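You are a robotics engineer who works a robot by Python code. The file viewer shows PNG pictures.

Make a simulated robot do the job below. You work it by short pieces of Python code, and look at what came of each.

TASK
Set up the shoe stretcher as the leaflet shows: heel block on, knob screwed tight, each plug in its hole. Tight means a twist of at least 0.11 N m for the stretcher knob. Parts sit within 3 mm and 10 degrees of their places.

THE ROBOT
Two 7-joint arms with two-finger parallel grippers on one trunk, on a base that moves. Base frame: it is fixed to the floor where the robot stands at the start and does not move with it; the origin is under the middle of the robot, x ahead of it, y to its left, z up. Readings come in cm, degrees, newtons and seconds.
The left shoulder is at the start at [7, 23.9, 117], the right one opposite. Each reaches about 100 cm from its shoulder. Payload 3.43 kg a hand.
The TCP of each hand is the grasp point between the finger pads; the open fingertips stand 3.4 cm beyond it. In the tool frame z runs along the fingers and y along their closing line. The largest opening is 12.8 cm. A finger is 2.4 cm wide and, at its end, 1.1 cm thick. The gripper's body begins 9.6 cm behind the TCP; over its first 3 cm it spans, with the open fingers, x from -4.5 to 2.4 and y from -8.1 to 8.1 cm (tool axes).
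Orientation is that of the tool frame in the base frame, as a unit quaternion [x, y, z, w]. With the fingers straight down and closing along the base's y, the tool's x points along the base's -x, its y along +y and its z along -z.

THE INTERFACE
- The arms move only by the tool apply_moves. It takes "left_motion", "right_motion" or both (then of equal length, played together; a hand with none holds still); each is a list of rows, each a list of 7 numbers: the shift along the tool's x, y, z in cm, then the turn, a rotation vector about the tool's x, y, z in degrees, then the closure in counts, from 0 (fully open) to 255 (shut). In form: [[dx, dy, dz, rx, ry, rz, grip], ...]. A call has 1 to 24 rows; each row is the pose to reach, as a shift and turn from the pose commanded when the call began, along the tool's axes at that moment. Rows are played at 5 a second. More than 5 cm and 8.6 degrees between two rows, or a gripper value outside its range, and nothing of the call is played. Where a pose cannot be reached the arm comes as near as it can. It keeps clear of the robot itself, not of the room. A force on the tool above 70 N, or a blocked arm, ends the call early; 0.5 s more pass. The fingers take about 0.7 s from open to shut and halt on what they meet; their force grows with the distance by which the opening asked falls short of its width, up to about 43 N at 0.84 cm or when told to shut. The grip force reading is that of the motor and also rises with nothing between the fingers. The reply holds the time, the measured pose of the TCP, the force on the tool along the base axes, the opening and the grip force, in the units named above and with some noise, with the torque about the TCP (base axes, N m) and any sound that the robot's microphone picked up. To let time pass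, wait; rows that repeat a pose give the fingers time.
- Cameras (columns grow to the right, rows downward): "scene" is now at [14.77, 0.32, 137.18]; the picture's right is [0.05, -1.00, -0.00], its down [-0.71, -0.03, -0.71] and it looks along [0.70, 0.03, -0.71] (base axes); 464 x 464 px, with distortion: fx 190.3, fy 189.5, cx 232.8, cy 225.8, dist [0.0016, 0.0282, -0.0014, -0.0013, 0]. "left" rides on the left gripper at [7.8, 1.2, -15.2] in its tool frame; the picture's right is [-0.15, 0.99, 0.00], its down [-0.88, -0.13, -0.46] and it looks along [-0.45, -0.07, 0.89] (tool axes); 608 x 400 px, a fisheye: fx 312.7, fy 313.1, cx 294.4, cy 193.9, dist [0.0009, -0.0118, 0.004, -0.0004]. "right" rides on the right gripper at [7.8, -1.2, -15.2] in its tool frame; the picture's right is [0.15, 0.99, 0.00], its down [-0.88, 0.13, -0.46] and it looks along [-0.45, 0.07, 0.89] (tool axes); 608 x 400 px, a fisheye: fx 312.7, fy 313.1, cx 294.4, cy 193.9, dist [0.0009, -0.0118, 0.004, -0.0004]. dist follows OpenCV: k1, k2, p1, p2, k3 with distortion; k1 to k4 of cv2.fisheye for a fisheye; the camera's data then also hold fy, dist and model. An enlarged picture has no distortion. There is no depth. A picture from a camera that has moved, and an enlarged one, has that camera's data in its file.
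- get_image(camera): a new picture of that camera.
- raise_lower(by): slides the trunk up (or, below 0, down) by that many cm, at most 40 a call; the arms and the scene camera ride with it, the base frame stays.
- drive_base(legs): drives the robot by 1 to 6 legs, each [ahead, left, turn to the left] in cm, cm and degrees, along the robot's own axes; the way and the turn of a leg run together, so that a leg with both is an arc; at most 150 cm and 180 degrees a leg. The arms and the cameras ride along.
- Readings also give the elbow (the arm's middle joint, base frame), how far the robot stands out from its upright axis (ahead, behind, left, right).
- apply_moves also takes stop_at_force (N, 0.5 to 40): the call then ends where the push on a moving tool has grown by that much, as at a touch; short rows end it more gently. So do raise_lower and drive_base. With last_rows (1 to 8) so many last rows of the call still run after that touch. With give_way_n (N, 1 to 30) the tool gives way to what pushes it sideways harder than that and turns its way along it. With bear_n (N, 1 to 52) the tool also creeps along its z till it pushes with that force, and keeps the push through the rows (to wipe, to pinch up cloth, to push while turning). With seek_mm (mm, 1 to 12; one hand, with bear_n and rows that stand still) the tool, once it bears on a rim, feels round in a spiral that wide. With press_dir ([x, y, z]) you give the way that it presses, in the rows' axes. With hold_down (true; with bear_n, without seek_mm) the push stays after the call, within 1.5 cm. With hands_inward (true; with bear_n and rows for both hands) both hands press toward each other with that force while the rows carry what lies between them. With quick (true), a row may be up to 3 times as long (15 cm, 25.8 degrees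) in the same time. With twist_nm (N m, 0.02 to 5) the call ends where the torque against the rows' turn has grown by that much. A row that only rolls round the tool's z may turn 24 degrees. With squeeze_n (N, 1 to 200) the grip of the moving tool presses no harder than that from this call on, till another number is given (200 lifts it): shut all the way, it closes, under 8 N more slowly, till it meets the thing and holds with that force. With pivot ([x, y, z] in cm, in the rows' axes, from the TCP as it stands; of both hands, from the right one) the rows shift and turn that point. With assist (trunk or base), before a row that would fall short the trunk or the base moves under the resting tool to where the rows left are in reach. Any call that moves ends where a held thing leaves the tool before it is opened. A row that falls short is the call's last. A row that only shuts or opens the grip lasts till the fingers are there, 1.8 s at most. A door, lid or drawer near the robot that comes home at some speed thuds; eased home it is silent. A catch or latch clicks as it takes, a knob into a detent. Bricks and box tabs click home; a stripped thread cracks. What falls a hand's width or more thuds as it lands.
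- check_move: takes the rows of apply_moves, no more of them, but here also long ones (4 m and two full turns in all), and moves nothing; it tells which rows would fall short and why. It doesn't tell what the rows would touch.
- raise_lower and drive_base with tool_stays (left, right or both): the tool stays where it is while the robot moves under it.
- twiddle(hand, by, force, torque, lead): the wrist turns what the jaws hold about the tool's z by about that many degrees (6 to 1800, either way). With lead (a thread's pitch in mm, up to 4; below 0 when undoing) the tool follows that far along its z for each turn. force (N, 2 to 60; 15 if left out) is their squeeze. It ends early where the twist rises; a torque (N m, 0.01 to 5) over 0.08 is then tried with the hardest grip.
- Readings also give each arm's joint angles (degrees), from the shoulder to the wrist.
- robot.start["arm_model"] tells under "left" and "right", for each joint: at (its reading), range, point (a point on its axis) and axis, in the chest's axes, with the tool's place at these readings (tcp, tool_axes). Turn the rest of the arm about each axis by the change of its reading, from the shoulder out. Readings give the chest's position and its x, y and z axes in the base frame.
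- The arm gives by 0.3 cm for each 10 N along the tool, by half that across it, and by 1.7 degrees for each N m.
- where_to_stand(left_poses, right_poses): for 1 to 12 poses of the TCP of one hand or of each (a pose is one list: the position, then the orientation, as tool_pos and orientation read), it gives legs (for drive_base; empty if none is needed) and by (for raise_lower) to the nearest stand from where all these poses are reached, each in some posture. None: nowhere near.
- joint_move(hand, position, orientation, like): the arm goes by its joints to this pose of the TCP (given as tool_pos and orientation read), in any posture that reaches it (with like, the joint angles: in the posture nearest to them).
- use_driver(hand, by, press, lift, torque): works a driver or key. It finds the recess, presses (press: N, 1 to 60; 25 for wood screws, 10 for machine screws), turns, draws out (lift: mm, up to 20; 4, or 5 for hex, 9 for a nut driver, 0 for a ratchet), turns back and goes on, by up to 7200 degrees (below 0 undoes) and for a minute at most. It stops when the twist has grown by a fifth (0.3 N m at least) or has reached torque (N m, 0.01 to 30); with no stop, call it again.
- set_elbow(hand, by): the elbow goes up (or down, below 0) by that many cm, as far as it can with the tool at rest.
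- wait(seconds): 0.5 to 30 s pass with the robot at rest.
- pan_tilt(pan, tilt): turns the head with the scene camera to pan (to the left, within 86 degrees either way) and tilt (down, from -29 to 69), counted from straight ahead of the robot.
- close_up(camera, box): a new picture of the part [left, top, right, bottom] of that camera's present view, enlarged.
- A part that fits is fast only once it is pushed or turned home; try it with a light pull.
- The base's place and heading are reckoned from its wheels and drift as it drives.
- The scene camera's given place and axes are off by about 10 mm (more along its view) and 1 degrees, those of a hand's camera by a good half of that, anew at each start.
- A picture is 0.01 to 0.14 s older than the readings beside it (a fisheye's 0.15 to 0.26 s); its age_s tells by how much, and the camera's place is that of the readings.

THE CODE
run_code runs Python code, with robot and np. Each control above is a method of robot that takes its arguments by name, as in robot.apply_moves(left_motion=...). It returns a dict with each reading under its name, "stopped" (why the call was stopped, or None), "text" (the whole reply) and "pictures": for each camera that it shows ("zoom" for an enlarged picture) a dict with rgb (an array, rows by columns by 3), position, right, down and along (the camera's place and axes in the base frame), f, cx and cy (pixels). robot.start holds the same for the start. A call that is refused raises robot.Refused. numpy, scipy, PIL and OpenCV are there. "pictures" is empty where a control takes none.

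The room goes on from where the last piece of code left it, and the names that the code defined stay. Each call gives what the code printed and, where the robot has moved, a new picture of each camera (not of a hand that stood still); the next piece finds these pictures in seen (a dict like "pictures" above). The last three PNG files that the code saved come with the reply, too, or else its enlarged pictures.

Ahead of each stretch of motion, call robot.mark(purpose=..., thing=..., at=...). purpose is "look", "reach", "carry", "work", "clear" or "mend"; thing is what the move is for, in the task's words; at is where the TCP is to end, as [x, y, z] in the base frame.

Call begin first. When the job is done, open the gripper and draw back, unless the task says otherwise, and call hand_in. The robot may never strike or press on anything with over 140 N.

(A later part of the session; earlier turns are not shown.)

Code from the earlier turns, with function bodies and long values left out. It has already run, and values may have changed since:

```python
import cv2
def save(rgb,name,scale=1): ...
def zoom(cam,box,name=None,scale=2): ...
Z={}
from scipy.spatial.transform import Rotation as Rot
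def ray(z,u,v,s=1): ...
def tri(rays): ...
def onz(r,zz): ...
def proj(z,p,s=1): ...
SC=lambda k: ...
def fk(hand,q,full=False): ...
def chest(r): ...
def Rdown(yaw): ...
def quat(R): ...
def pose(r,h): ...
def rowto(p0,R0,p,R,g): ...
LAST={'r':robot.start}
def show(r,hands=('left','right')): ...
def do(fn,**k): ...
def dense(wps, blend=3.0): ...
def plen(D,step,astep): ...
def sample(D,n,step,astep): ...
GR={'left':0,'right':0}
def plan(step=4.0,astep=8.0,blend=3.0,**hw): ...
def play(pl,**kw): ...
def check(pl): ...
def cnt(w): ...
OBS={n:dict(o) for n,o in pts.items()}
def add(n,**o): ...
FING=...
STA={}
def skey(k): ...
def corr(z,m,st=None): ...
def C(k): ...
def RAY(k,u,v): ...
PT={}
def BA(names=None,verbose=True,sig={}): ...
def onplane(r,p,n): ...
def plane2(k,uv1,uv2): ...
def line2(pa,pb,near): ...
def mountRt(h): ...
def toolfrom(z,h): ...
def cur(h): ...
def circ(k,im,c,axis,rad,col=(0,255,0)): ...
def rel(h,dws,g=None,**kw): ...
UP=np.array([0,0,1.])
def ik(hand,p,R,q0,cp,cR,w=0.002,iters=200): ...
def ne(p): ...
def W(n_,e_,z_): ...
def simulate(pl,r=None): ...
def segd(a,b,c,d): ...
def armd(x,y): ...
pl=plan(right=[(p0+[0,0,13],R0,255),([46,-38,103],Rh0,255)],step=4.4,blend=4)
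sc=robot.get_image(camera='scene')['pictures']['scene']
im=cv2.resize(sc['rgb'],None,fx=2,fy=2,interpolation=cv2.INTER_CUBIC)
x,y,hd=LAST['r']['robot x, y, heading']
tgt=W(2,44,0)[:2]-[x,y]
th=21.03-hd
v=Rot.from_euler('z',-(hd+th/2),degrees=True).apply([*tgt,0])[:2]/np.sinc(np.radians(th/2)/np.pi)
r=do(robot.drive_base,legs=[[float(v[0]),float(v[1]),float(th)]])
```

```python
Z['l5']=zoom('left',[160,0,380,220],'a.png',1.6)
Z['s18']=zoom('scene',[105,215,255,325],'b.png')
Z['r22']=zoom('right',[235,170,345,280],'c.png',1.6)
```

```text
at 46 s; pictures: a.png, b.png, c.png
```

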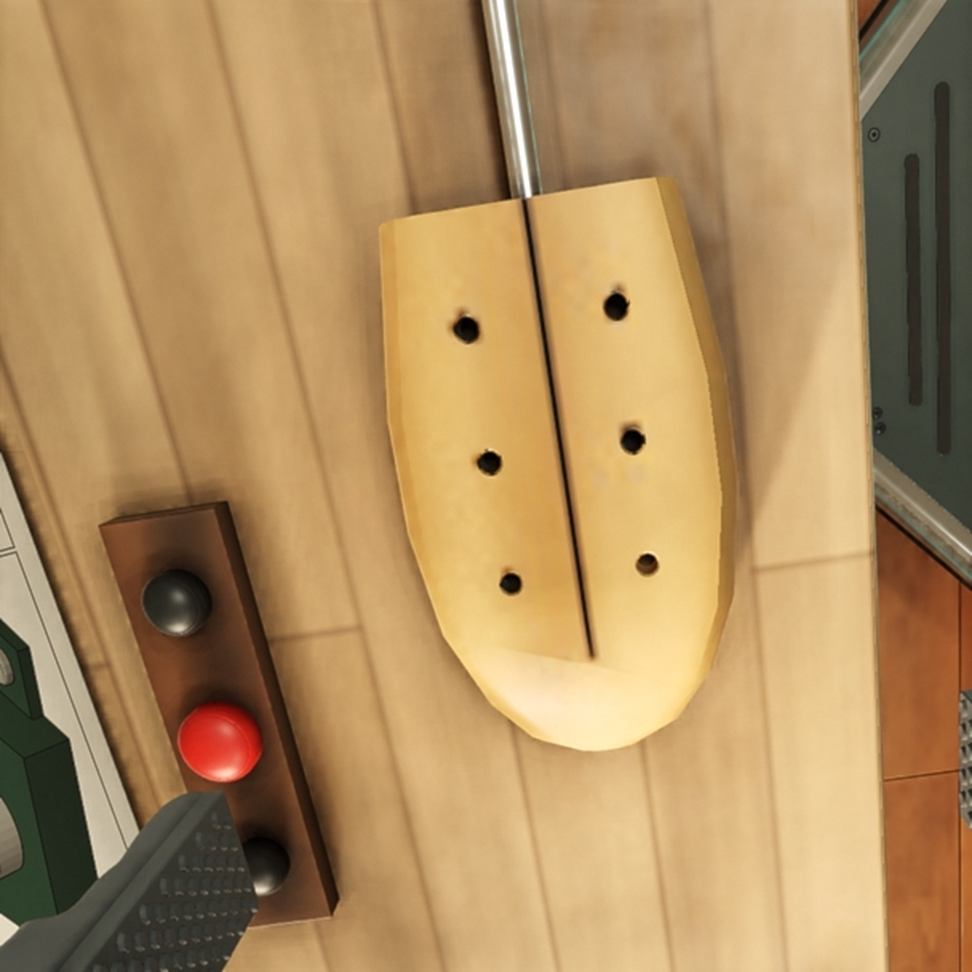

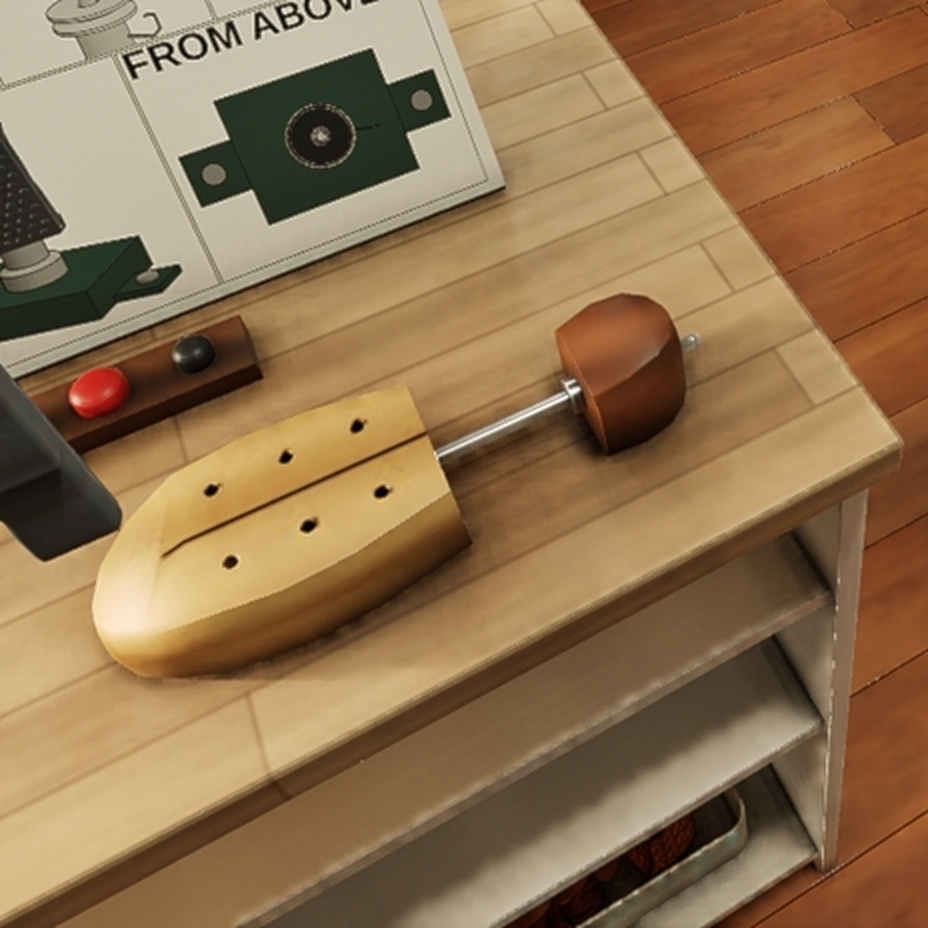

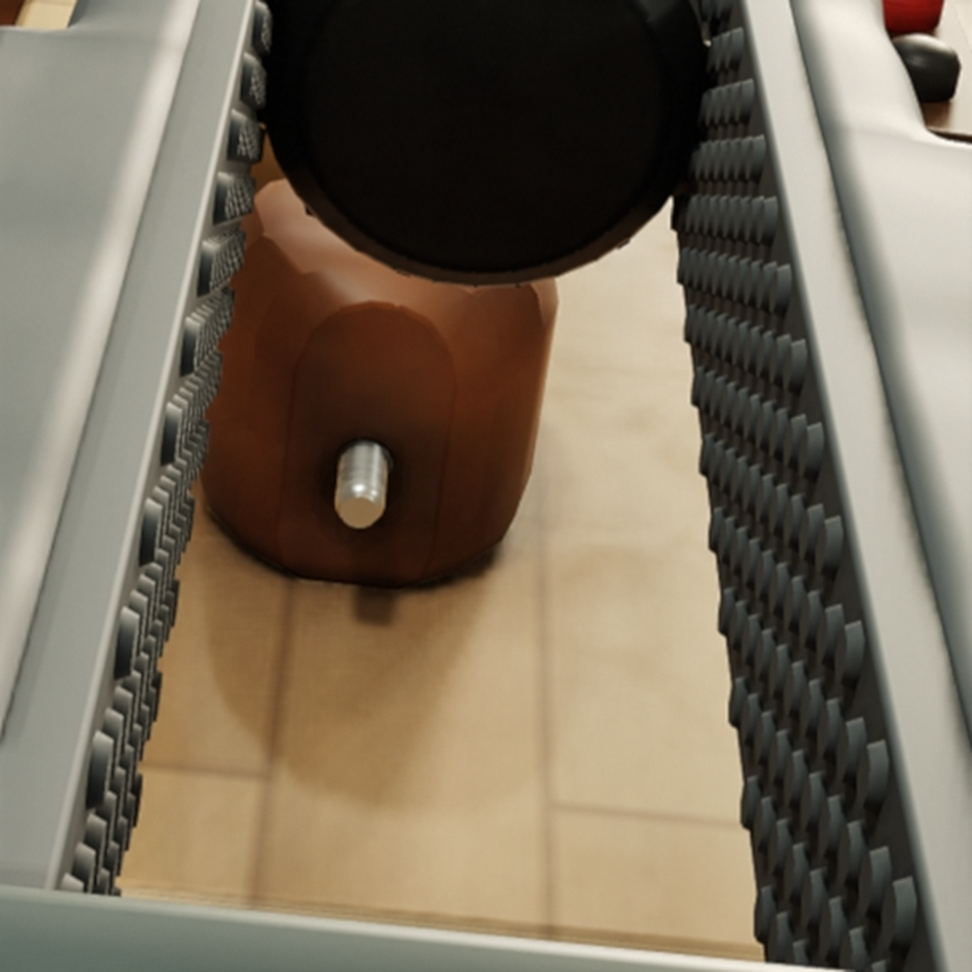

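```python
Z['lfL']=zoom('left',[150,150,230,230],'a.png',1.2)
Z['lfR']=zoom('left',[360,120,440,200],'b.png',1.2)
Z['s19']=zoom('scene',[180,225,240,285],'c.png')
```

```text
at 46 s; pictures: a.png, b.png, c.png
```

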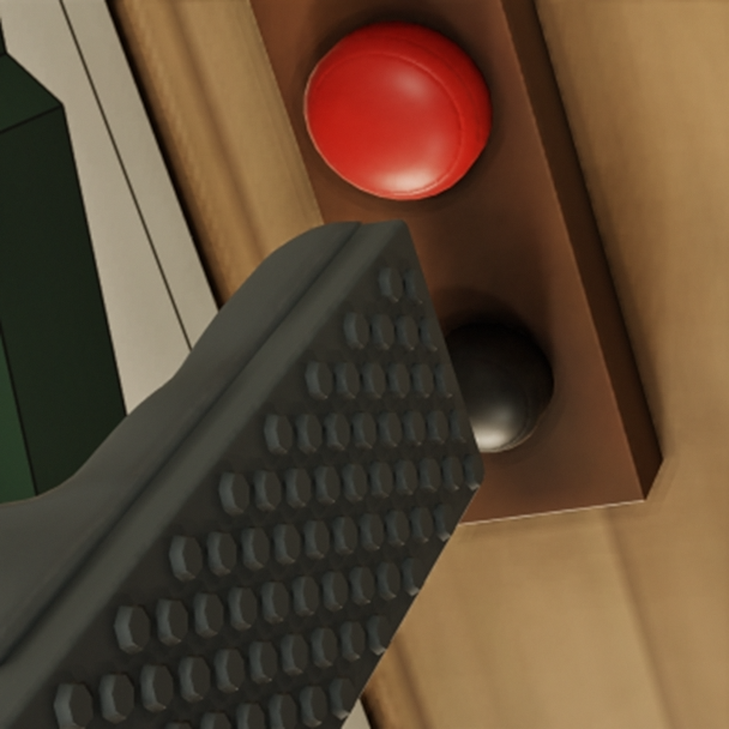

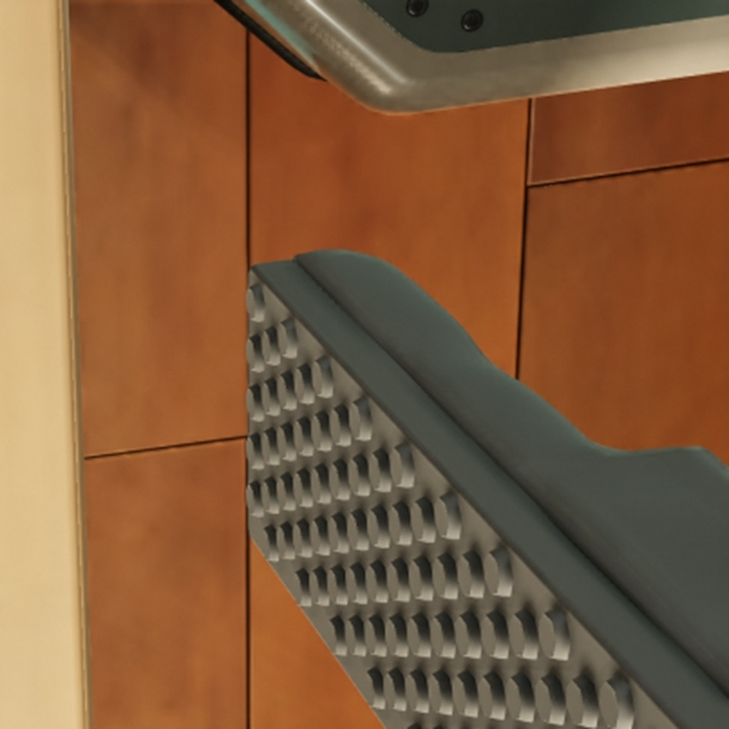

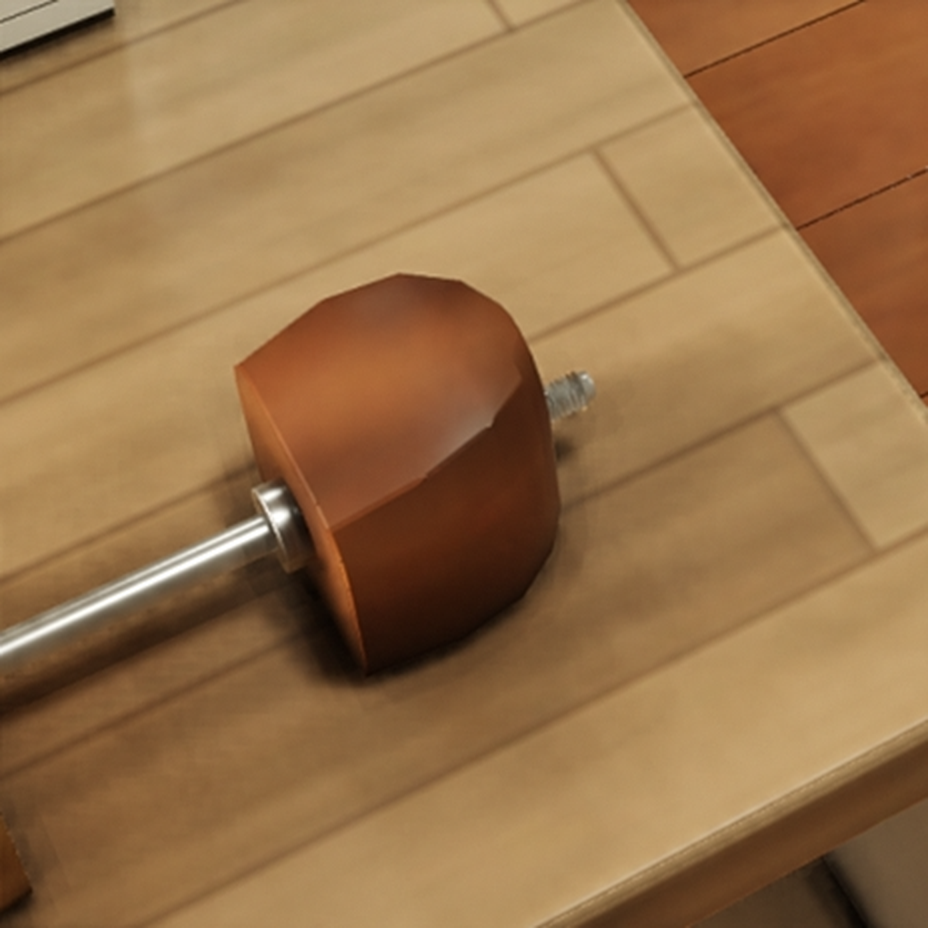

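```python
add('Ntoe2',l5=(647,564),s18=(230,562));add('Nmid2',l5=(632,440),s18=(308,525));add('Nheel2',l5=(616,305),s18=(381,491))
add('Ftoe2',l5=(511,583),s18=(211,490));add('Fmid2',l5=(489,462),s18=(285,457));add('Fheel2',l5=(466,329),s18=(358,426))
add('slitend2',l5=(524,199),s18=(427,433));add('red2',l5=(220,741),s18=(99,392));add('blkR2',l5=(177,602),s18=(193,353))
add('hFR2',l5=(100,525),s18=(239,317));add('pT2',l5=(754,571),s18=(250,696));add('T22',l5=(361,627),s18=(186,460))
add('tip2',r22=(359,513),s19=(588,384));add('T32',r22=(553,804),s19=(678,269));add('T52',r22=(271,776),s19=(779,411))
tl=cur('left')
FING+=[('lfL',(406*4/3,222*4/3),1,-6.4,tl),('lfL',(484*4/3,480*4/3),-1,-6.4,tl),('lfR',(250*4/3,267*4/3),1,6.4,tl),('lfR',(249*4/3,534*4/3),-1,6.4,tl)]
FING[:4]=[(k,uv,sx,y,toolfrom(Z[k],'right')) for k,uv,sx,y,_ in FING[:4]]
FING[4:8]=[(k,uv,sx,y,toolfrom(Z[k],'right')) for k,uv,sx,y,_ in FING[4:8]]
BA(verbose=False)
for n in PT:
    if n.endswith('2'): print(n,PT[n],ne(PT[n]))
for s in STA: print(s[:2],STA[s])
hs=np.array([PT[n+'2'] for n in('Ntoe','Nmid','Nheel','Ftoe','Fmid','Fheel')])
d=(hs[2]-hs[0]+hs[5]-hs[3]);print('rod yaw',np.degrees(np.arctan2(d[1],d[0])),np.degrees(np.arctan2(*(PT['tip2']-hs.mean(0))[[1,0]])))
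print('edge',[ne(onz(RAY('s19',*uv),85)) for uv in [(625,0),(880,352)]],ne(onz(RAY('s18',901,437),85)),ne(onz(RAY('r22',450,928),85)))
for uv in [(380,226),(388,420),(408,535),(443,635),(490,700),(590,751),(678,718),(712,665),(733,595),(737,480),(724,365),(675,178)]: print(uv,ne(onz(RAY('l5',*uv),87.6)))
```

```text
cost 71.3047809414318 n 334 {'s': array([-0.12,  0.55,  0.12, -0.02,  0.07,  0.11]), 'l': array([ 0.11, -0.14,  0.02,  0.23,  0.24, -0.31]), 'r': array([ 0.32,  0.27, -0.59,  0.08, -0.05,  0.64])} finger [1.17 0.1 ]
T2 [ 65.51 -16.19  84.97] [55.33 38.62 84.97]
Ntoe2 [ 56.93 -20.23  89.6 ] [45.88 39.32 89.6 ]
Nmid2 [ 58.12 -23.25  89.68] [45.91 42.55 89.68]
Nheel2 [ 59.27 -26.19  89.72] [45.92 45.72 89.72]
Ftoe2 [ 60.45 -18.87  89.64] [49.65 39.3  89.64]
Fmid2 [ 61.63 -21.83  89.66] [49.69 42.49 89.66]
Fheel2 [ 62.81 -24.82  89.59] [49.72 45.71 89.59]
slitend2 [ 61.97 -27.92  89.59] [47.82 48.3  89.59]
red2 [ 68.63 -11.07  86.66] [60.08 34.96 86.66]
blkR2 [ 70.21 -15.32  86.85] [60.04 39.49 86.85]
hFR2 [ 72.86 -16.86  86.04] [61.96 41.88 86.04]
pT2 [ 53.19 -19.99  84.8 ] [42.48 37.74 84.8 ]
T22 [ 64.93 -15.41  85.35] [55.08 37.69 85.35]
tip2 [ 67.1  -40.57  87.17] [48.07 61.94 87.17]
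T32 [ 71.61 -42.85  84.83] [51.47 65.69 84.83]
T52 [ 67.58 -44.49  84.81] [47.12 65.78 84.81]
('l', (np.float64(58.51), np.float64(13.58), np.float64(132.04))) [-0.05  0.01  0.01 -0.05 -0.08 -0.  ]
('r', (np.float64(35.15), np.float64(-31.03), np.float64(126.73))) [ 0.02 -0.01  0.    0.04  0.02  0.  ]
('r', (np.float64(65.26), np.float64(-3.76), np.float64(115.32))) [-0.02 -0.03 -0.01  0.03 -0.   -0.05]
('s', (np.float64(14.77), np.float64(0.32), np.float64(137.18))) [-0.01  0.01 -0.02 -0.    0.01 -0.01]
('s', (np.float64(14.86), np.float64(0.46), np.float64(137.4))) [ 0.01 -0.    0.   -0.01 -0.01 -0.02]
('l', (np.float64(59.76), np.float64(-26.08), np.float64(120.98))) [-0.    0.03 -0.   -0.    0.   -0.04]
('r', (np.float64(79.0), np.float64(-73.48), np.float64(110.7))) [-0.02  0.   -0.01 -0.01 -0.04  0.02]
('s', (np.float64(31.93), np.float64(-40.17), np.float64(136.78))) [ 0.   -0.    0.02  0.01  0.    0.03]
rod yaw -68.481000189909 -68.15875807155372
edge [array([59.19, 68.31, 85.  ]), array([47.21, 68.38, 85.  ])] [39.28 68.59 85.  ] [49.96 68.82 85.  ]
(380, 226) [51.68 48.31 87.6 ]
(388, 420) [52.48 43.73 87.6 ]
(408, 535) [52.58 40.64 87.6 ]
(443, 635) [52.15 37.64 87.6 ]
(490, 700) [51.11 35.46 87.6 ]
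(590, 751) [48.29 33.4  87.6 ]
(678, 718) [45.43 34.12 87.6 ]
(712, 665) [44.24 35.67 87.6 ]
(733, 595) [43.44 37.7  87.6 ]
(737, 480) [43.07 40.91 87.6 ]
(724, 365) [43.19 43.91 87.6 ]
(675, 178) [44.06 48.38 87.6 ]
at 46 s; pictures: none, as the robot has not moved
```

```python
yr=-68.3;e2=np.array([np.cos(np.radians(yr)),np.sin(np.radians(yr)),0]);n2=np.array([-e2[1],e2[0],0])
GL=W(47.8,42.3,89.3)
robot.mark(purpose='reach',thing='shoe stretcher',at=GL.tolist())
pl=plan(left=[(GL+[0,0,7],Rdown(yr),cnt(12.0)),(GL,Rdown(yr),cnt(12.0))],step=3,blend=2)
r=play(pl);show(r,['left']);print(ne(cur('left')[0]))
Z['l6']=zoom('left',[150,0,440,290],'a.png',1.6)
```

```text
t 47.6 stopped: None
left p [ 59.82 -22.26  89.41] x [0.368, -0.93, 0.007] z [-0.0, -0.007, -1.0] F [0.6, 0.1, 0.6] T [0.04, 0.04, 0.05] w 11.97 gf 0.0 q [103.1, 16.8, -111.4, 120.2, -87.8, 68.2, 10.6] elb [50.29, 8.25, 125.13]
[47.97 42.26 89.39]
at 48 s; pictures: scene, left, a.png
```

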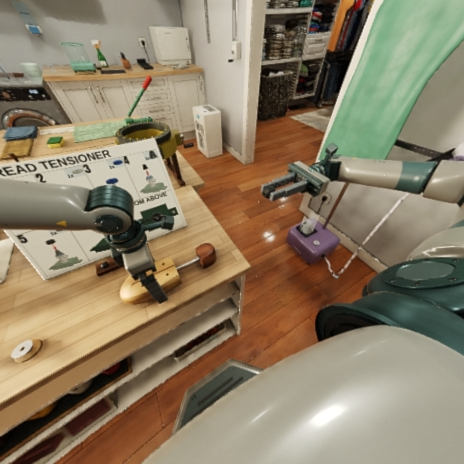

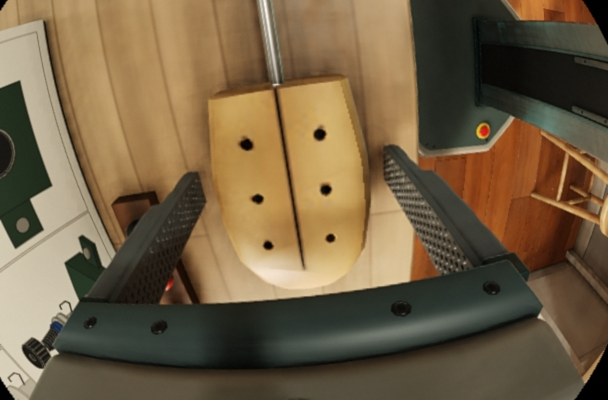

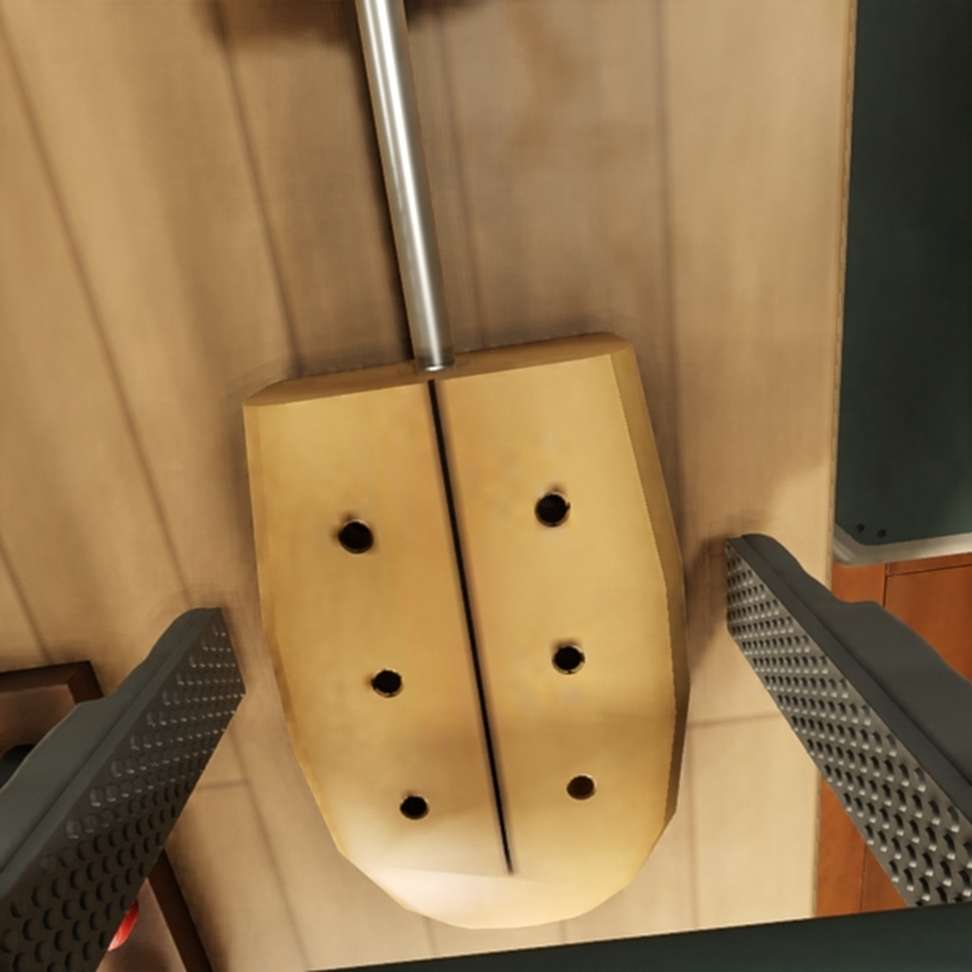

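```python
for n,uv in dict(Ntoe2=(581,787),Nmid2=(568,658),Nheel2=(552,509),Ftoe2=(414,806),Fmid2=(387,682),Fheel2=(355,536),slitend2=(432,380)).items():
    add(n,l6=uv)
pL,RL=cur('left')
print(RL.T@(onz(RAY('l6',477,670),89.62)-pL))
r=do(robot.apply_moves,left_motion=[[0,0,0,0,0,0,255]],squeeze_n=38);GR['left']=255;show(r,['left'])
Z['l7']=zoom('left',[150,0,440,290],'a.png',1.6)
Z['s20']=zoom('scene',[180,225,240,285],'b.png')
```

```text
[ 0.45  0.1  -0.23]
t 49.3 stopped: None
left p [ 59.78 -22.23  89.42] x [0.368, -0.93, 0.005] z [-0.002, -0.006, -1.0] F [-1.2, 0.9, 1.3] T [-0.16, -0.12, -0.03] w 9.29 gf 36.6 q [103.5, 16.5, -112.1, 120.1, -87.6, 67.5, 10.5] elb [50.09, 7.94, 125.8]
at 49 s; pictures: scene, right, left, a.png, b.png
```

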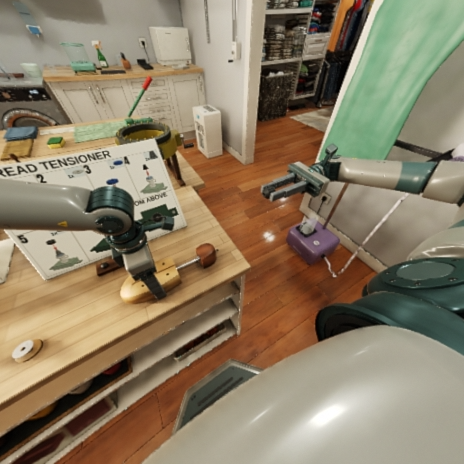

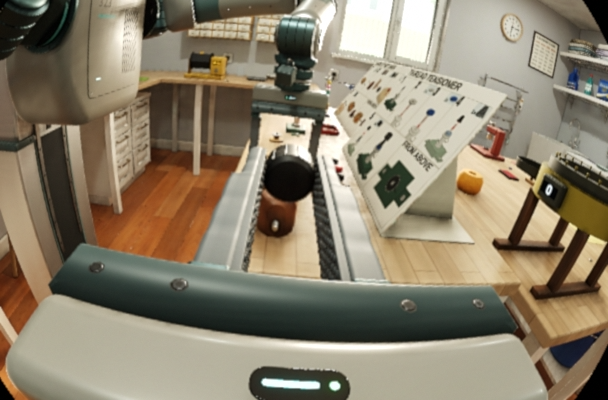

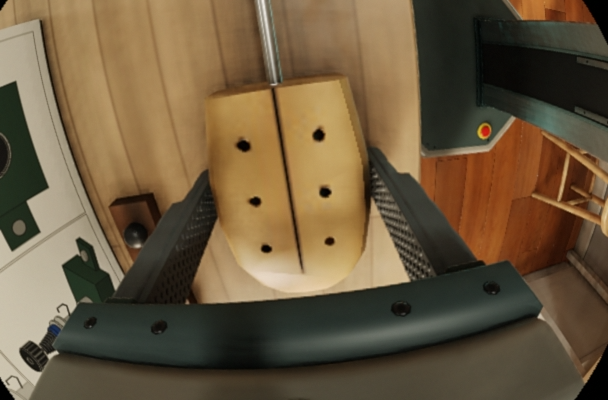

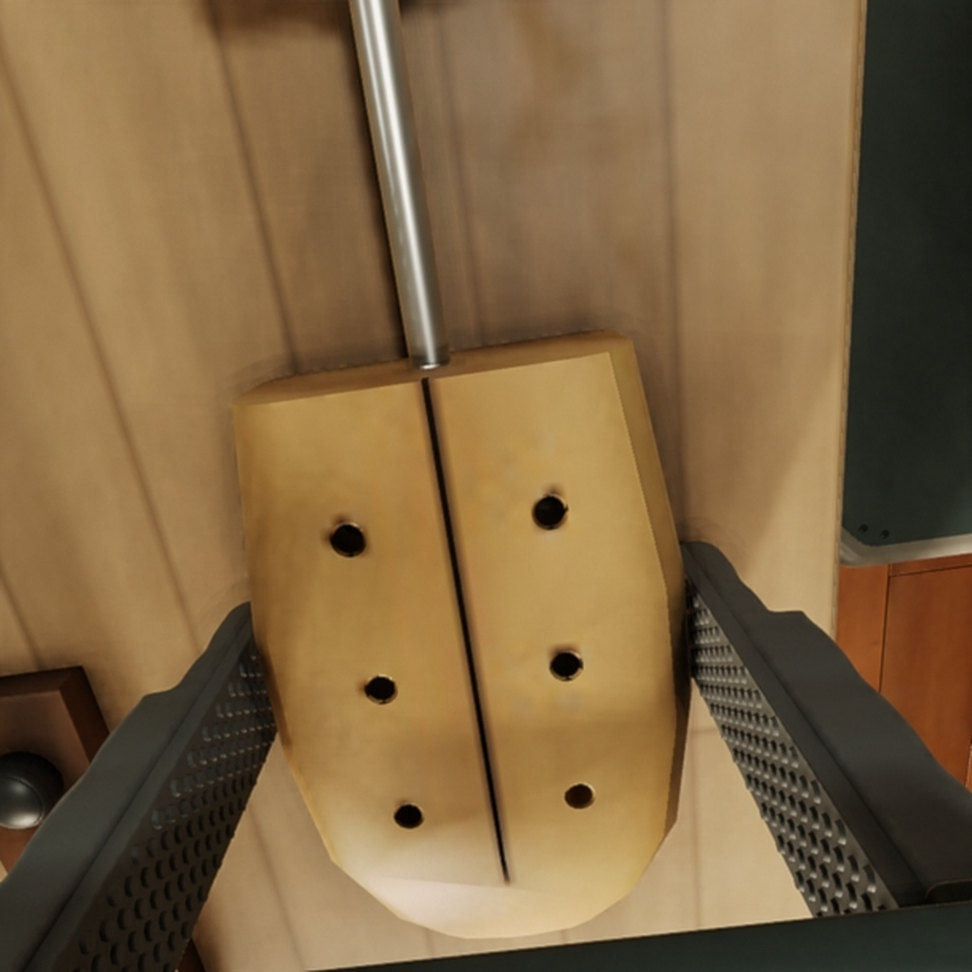

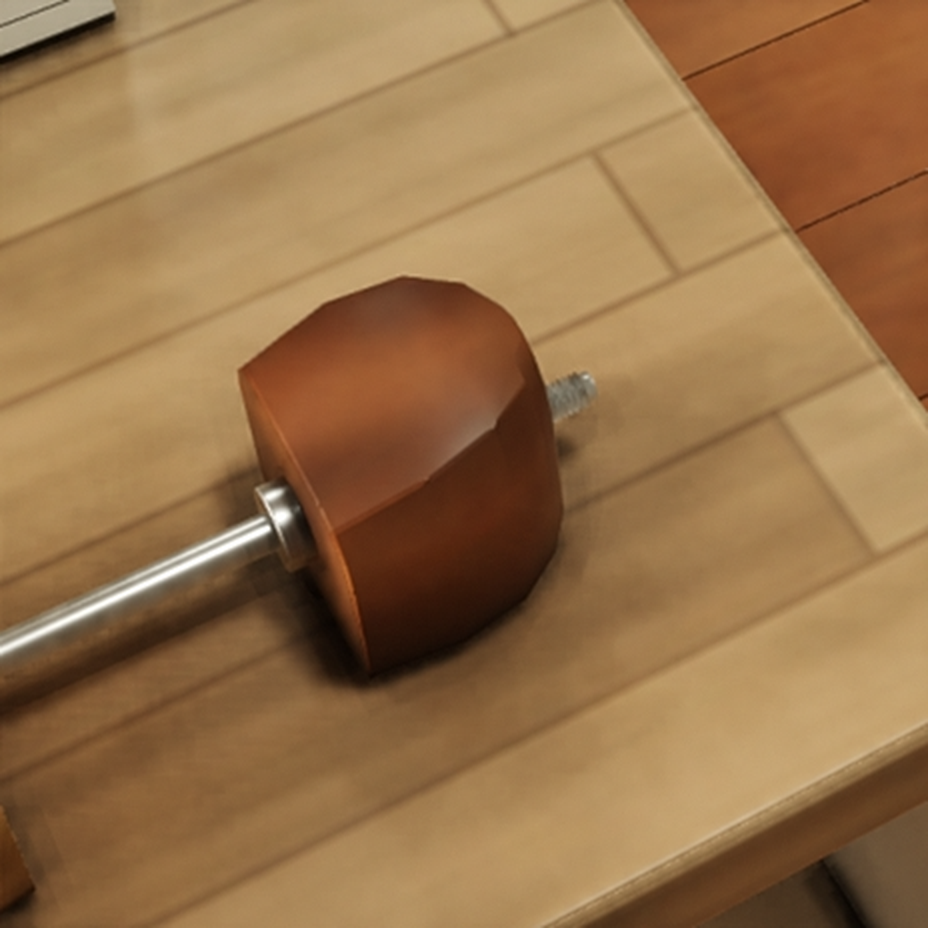

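```python
for n in OBS: OBS[n].pop('l6',None)
pL,RL=cur('left');p0,R0=cur('right')
TIP=PT['tip2'].copy();TIP[2]=87.35;TIP=TIP+7.7*e2
Rk=np.c_[UP,np.cross(-e2,UP),-e2]
PR=TIP+(4.33+5.6)*e2
robot.mark(purpose='carry',thing='knob and shoe stretcher',at=PR.tolist())
pl=plan(right=[(PR,Rk,255)],step=2.0);n=len(pl['right'])
pl['left']=sample(dense([(pL,RL,255),(pL+7.7*e2+0.03*UP,RL,255)]),n,2,8)
for h in pl: pl[h]+=[pl[h][-1]]*2
print(n,check(pl))
r=play(pl);show(r);print(ne(cur('right')[0]),ne(cur('left')[0]))
Z['r23']=zoom('right',[235,90,345,200],'a.png',1.6)
Z['s21']=zoom('scene',[210,210,290,290],'b.png')
```

```text
10 every row is in reach
t 52.5 stopped: None
left p [ 62.83 -29.47  89.36] x [0.368, -0.93, 0.004] z [-0.001, -0.004, -1.0] F [-0.9, 0.7, 0.7] T [-0.21, -0.21, -0.04] w 9.29 gf 36.6 q [101.8, 6.5, -109.1, 111.6, -85.3, 69.0, 12.3] elb [54.09, 1.66, 124.93]
right p [ 73.75 -56.79  87.38] x [0.004, -0.002, 1.0] z [-0.366, 0.93, 0.004] F [-0.1, -0.4, -0.3] T [0.0, 0.02, 0.01] w 3.05 gf 20.5 q [26.9, 71.1, -54.8, 87.8, -11.0, 76.8, -116.9] elb [56.37, -94.06, 103.29]
[48.46 79.64 87.25] [48.15 49.99 89.31]
at 52 s; pictures: scene, right, left, a.png, b.png
```

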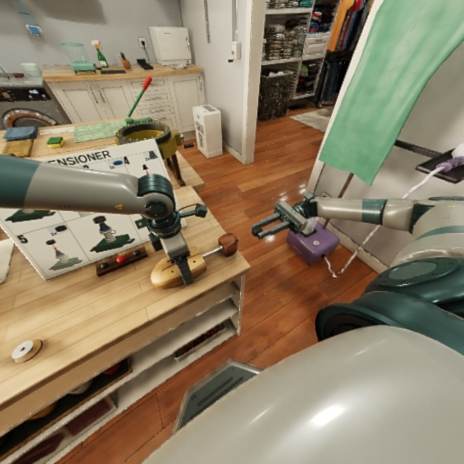

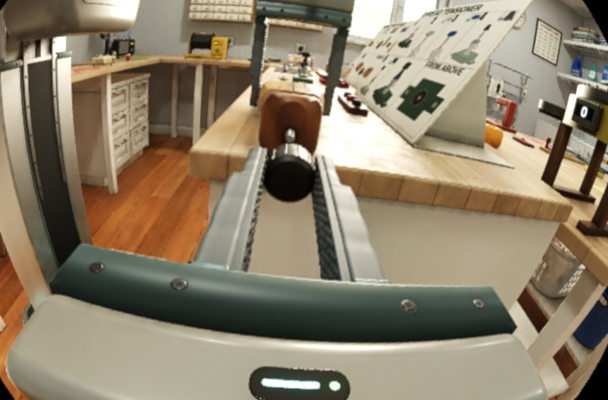

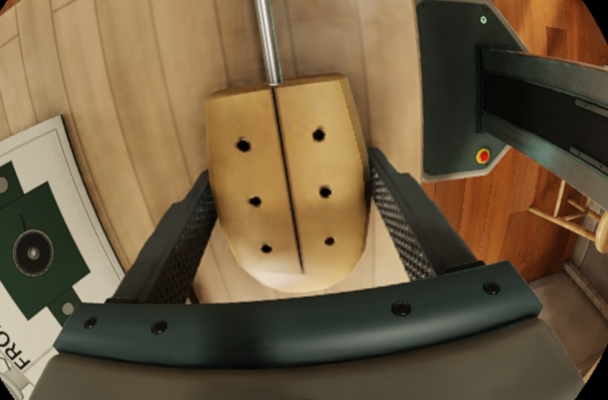

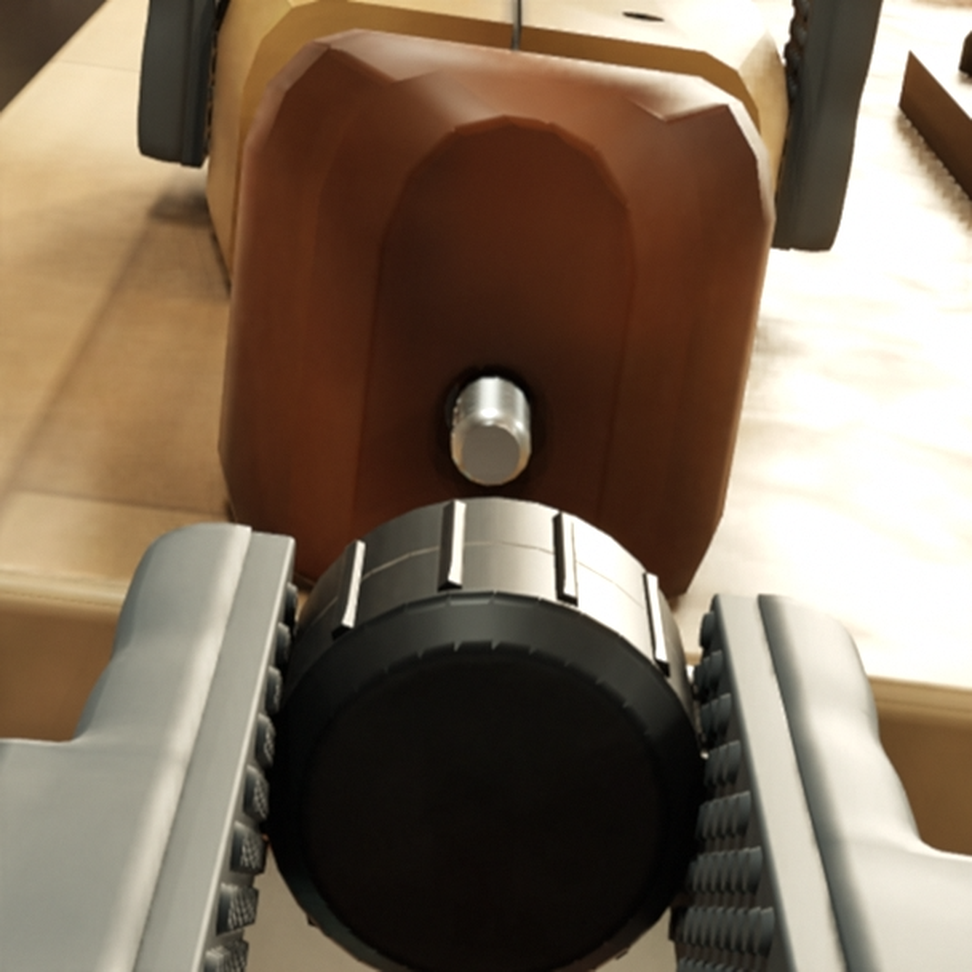

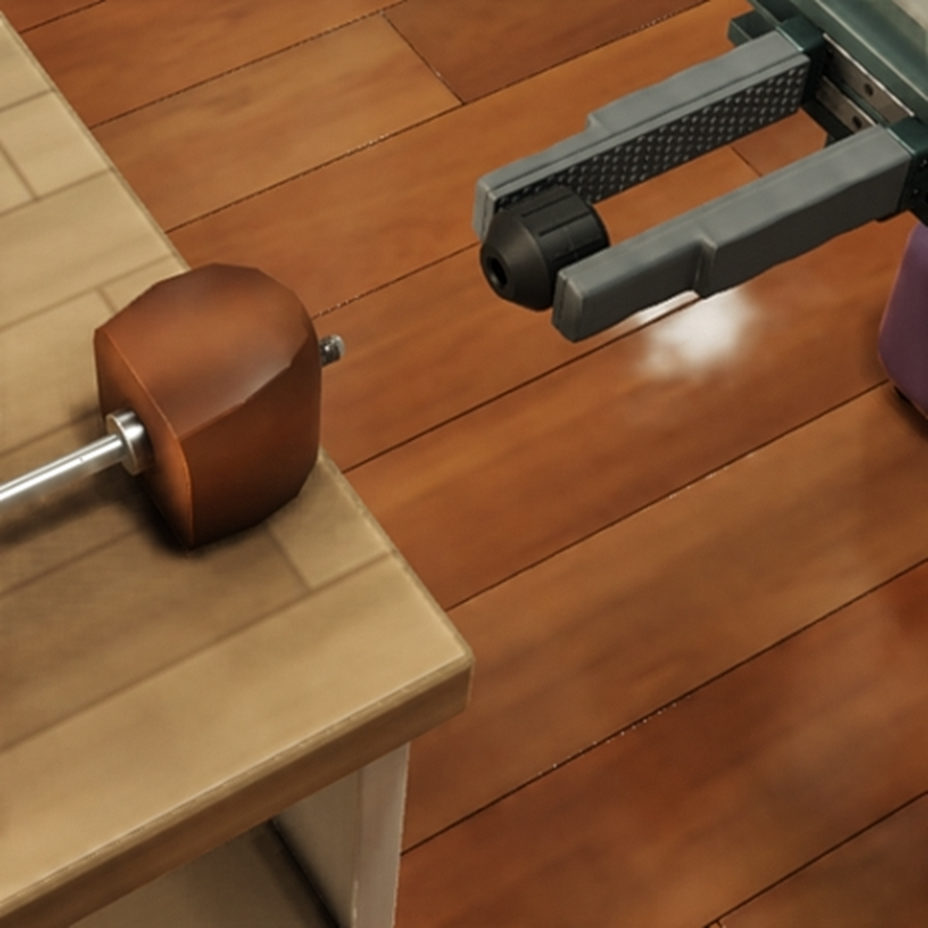

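```python
Z['s22']=zoom('scene',[228,215,268,255],'a.png')
p0,R0=cur('right')
tip,er=tri([RAY('r23',489,454),RAY('s21',339,344)]);print(tip,er,ne(tip),'tool',R0.T@(tip-p0))
print('pred knob hole',proj(C('s21'),p0+R0@[0,0,4.33],2),proj(C('s22'),p0+R0@[0,0,4.33],2),proj(C('s22'),tip,2))
print(tri([RAY('r23',294,539),RAY('s21',566,276)]),p0+R0@[1.17,-1.62,3.4])
pl_=plane2('s21',(0,497),(120,446));o=tip
print('rod line z at tip n',[ (round(x,2), ne(onplane((tip+x*e2,n2),pl_[0],pl_[1]))) for x in (0,-8,-12)])
pL,RL=cur('left');a=onz(RAY('l7',376,5),87.4);b=onz(RAY('l7',429,355),87.4);print('rod yaw from left cam',np.degrees(np.arctan2(*(a-b)[[1,0]])))
print(R0[:,2],np.degrees(np.arctan2(*(-R0[:,2])[[1,0]])))
print(r['text'])
```

```text
[ 70.16 -47.79  87.33] [0.02 0.02] [48.34 69.79 87.33] tool [ 0.08 -0.05  9.86]
pred knob hole [498.43 270.74] [579.46 425.56] [259.62 571.23]
(array([ 70.97, -54.45,  88.38]), array([0.13, 0.13])) [ 71.06 -54.38  88.42]
rod line z at tip n [(0, array([48.04, 69.79, 87.33])), (-8, array([48.23, 61.79, 87.33])), (-12, array([48.33, 57.79, 87.33]))]
rod yaw from left cam -69.09286068729428
[-0.37  0.93  0.  ] -68.54833227528115
time: 52.5
left_tool_pos: [62.83, -29.47, 89.36]
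left_orientation: [0.827, -0.562, 0.001, 0.002]
left_ft_force: [-0.9, 0.7, 0.7]
left_mean force: [-0.33, 0.81, 0.6]
left_torque: [-0.21, -0.21, -0.04]
left_width: 9.29
left_gripper_force: 36.6
left_joint angles: [101.8, 6.5, -109.1, 111.6, -85.3, 69.0, 12.3]
left_elbow: [54.09, 1.66, 124.93]
right_tool_pos: [73.75, -56.79, 87.38]
right_orientation: [-0.398, -0.583, -0.398, 0.586]
right_ft_force: [-0.1, -0.4, -0.3]
right_mean force: [-0.06, 0.08, -0.65]
right_torque: [0.0, 0.02, 0.01]
right_width: 3.05
right_gripper_force: 20.5
right_joint angles: [26.9, 71.1, -54.8, 87.8, -11.0, 76.8, -116.9]
right_elbow: [56.37, -94.06, 103.29]
left joints allow a turn about the tool's z of: [180.0, -160.0]
right joints allow a turn about the tool's z of: [310.0, -100.0]
trunk travel left (down, up): [-64.9, 29.1]
robot x, y, heading: [18.18, -40.63, 22.0]
stands out: [56.5, 29.9, 33.1, 71.0]
chest position: [18.3, -40.63, 117.05]
chest axes: [[0.9297, 0.3682, -0.0035], [-0.3682, 0.9297, 0.0022], [0.004, -0.0007, 1.0]]
head pan, tilt: [-29.9, 46.9]
at 52 s; pictures: a.png
```

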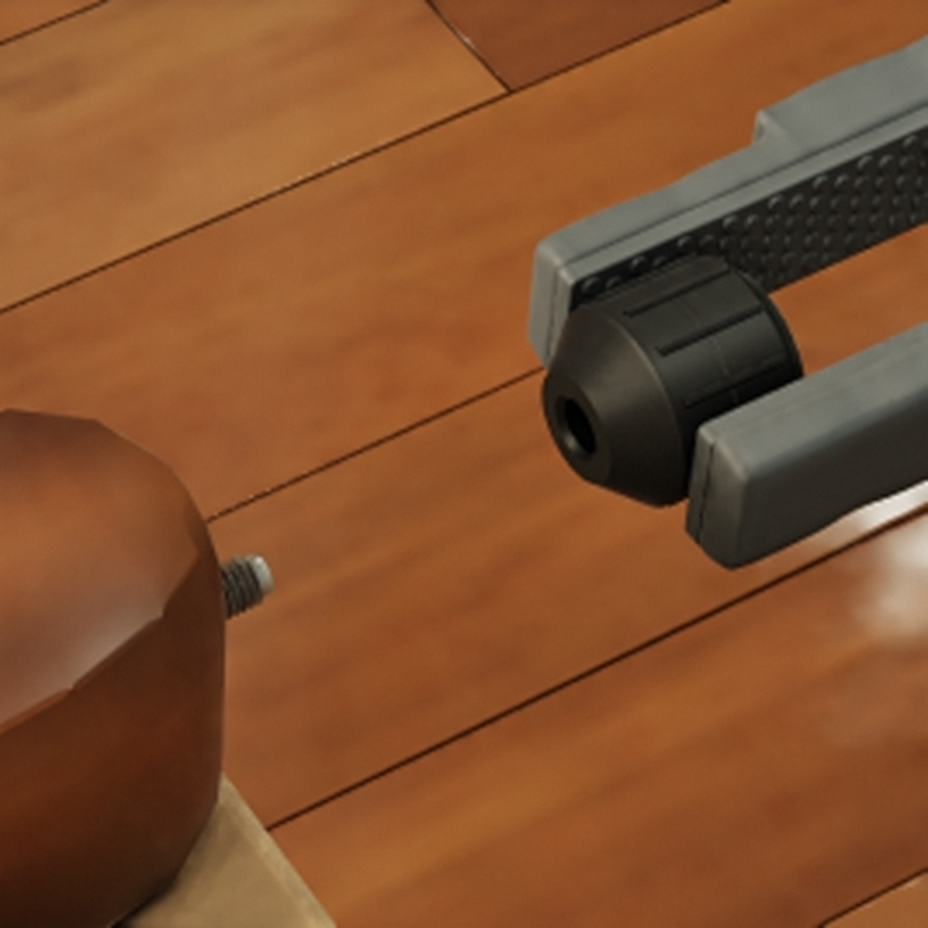

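```python
robot.mark(purpose='carry',thing='knob',at=(tip+4.1*e2).tolist())
rows=[[0.08*f,-0.05*f,5.2*f,0,0,0,255] for f in (0.2,0.45,0.7,0.88,1,1,1)]
r=do(robot.apply_moves,right_motion=rows);show(r,['right'])
Z['s23']=zoom('scene',[222,220,260,258],'a.png')
Z['r24']=zoom('right',[235,70,345,180],'b.png',1.6)
p0,R0=cur('right');print(R0.T@(tip-p0),proj(C('s23'),p0+R0@[0,0,4.33],2),proj(C('s23'),tip,2))
```

```text
t 53.9 stopped: None
right p [ 71.68 -52.03  87.46] x [0.002, -0.002, 1.0] z [-0.369, 0.929, 0.002] F [0.0, -0.1, 0.0] T [-0.01, 0.0, 0.0] w 3.05 gf 21.2 q [28.1, 70.1, -57.0, 95.0, -11.5, 68.4, -116.3] elb [56.37, -93.22, 102.6]
[-0.01 -0.01  4.64] [439.73 465.12] [420.26 475.19]
at 54 s; pictures: scene, right, a.png, b.png
```

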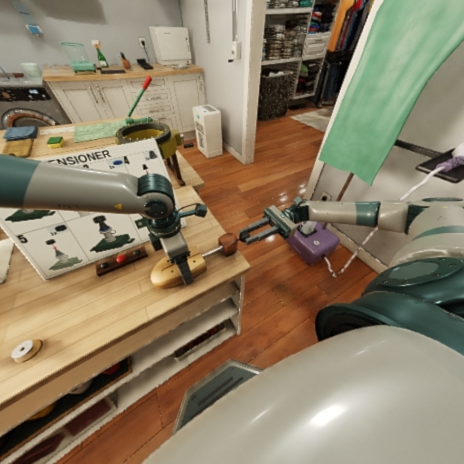

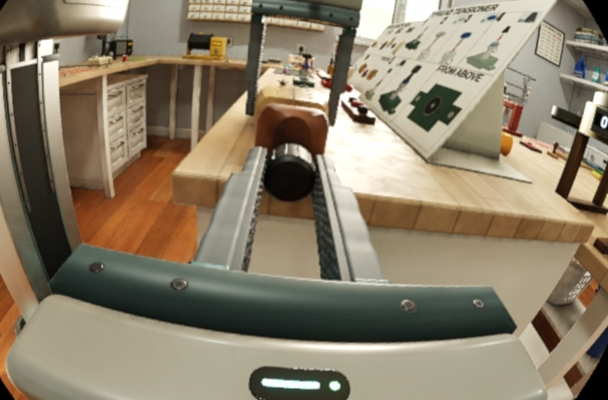

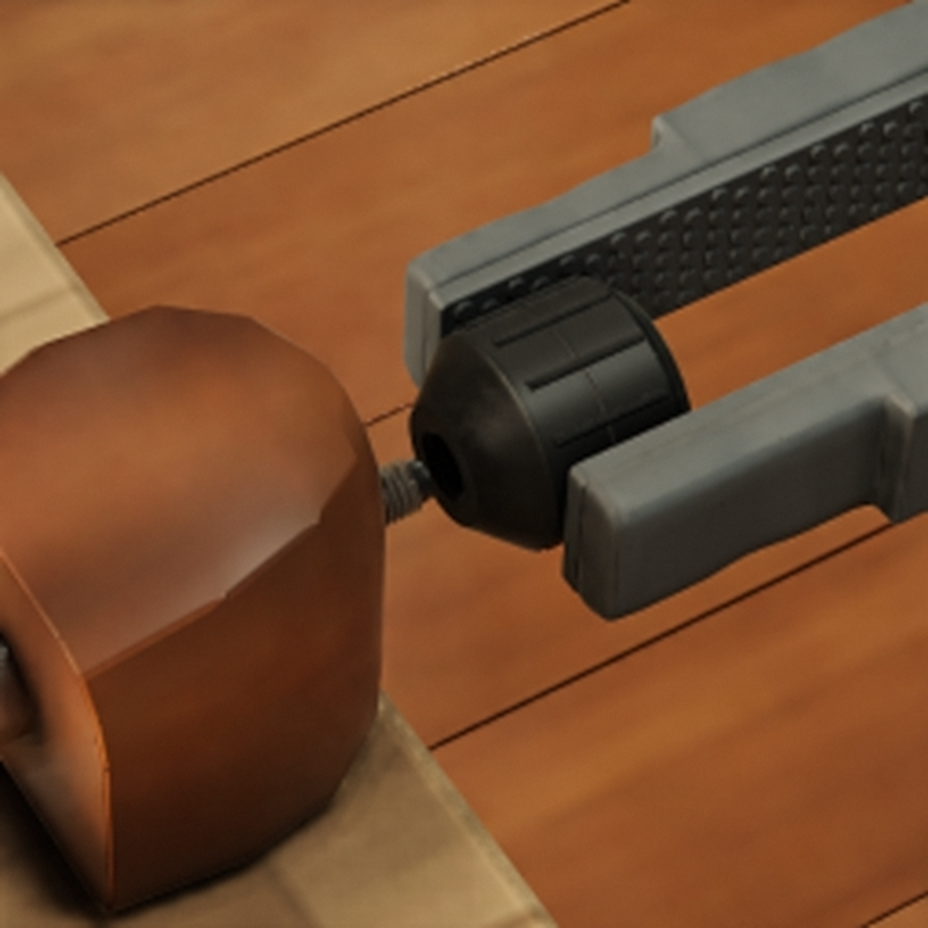

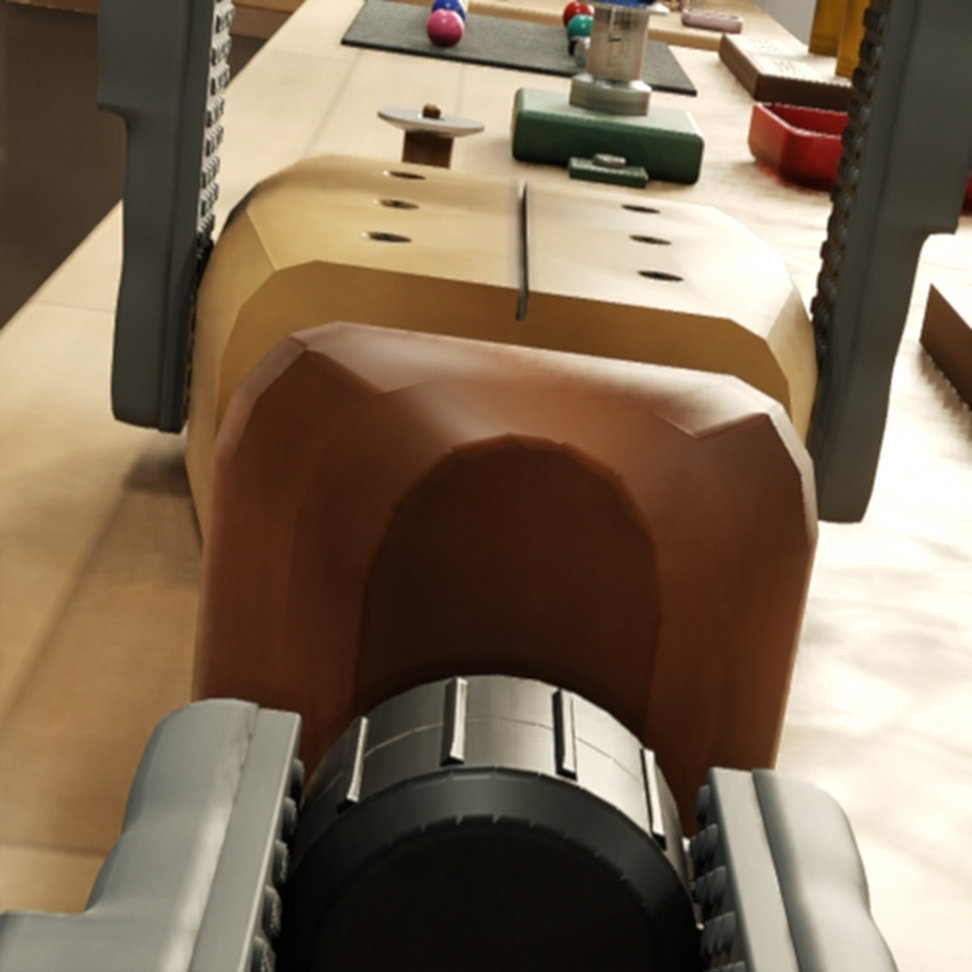

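```python
robot.mark(purpose='work',thing='knob',at=(tip+3.1*e2).tolist())
rows=[[-0.03,0,z_,0,0,0,255] for z_ in np.arange(0.12,1.5,0.1)]
r=do(robot.apply_moves,right_motion=rows,stop_at_force=3);show(r)
r=do(robot.wait,seconds=0.5);print(r['right_ft_force'],r['left_ft_force'],r['right_torque'])
Z['s23']=zoom('scene',[222,220,260,258],'a.png')
p0,R0=cur('right');print(R0.T@(tip-p0))
```

```text
t 57.5 stopped: stopped in row 14 (right hand): the force on the tool changed by as much as was asked; the commanded pose now lies on the row's line, as far along as the tool got
left p [ 62.85 -29.48  89.38] x [0.366, -0.931, 0.009] z [0.0, -0.01, -1.0] F [-0.2, 0.0, -0.1] T [0.02, -0.03, 0.02] w 9.29 gf 37.0 q [101.8, 6.6, -108.9, 111.6, -85.2, 68.9, 12.2] elb [53.95, 1.5, 124.53]
right p [ 71.37 -50.73  87.46] x [0.002, 0.0, 1.0] z [-0.371, 0.929, 0.0] F [0.8, -0.5, -2.0] T [-0.11, 0.0, 0.01] w 3.05 gf 21.3 q [28.2, 69.4, -57.0, 96.4, -12.1, 66.5, -115.7] elb [56.87, -93.27, 101.97]
[1.1, -0.1, -2.4] [-0.7, 1.0, -0.1] [-0.11, -0.03, -0.05]
[-0.13  0.06  3.34]
at 58 s; pictures: scene, right, a.png
```

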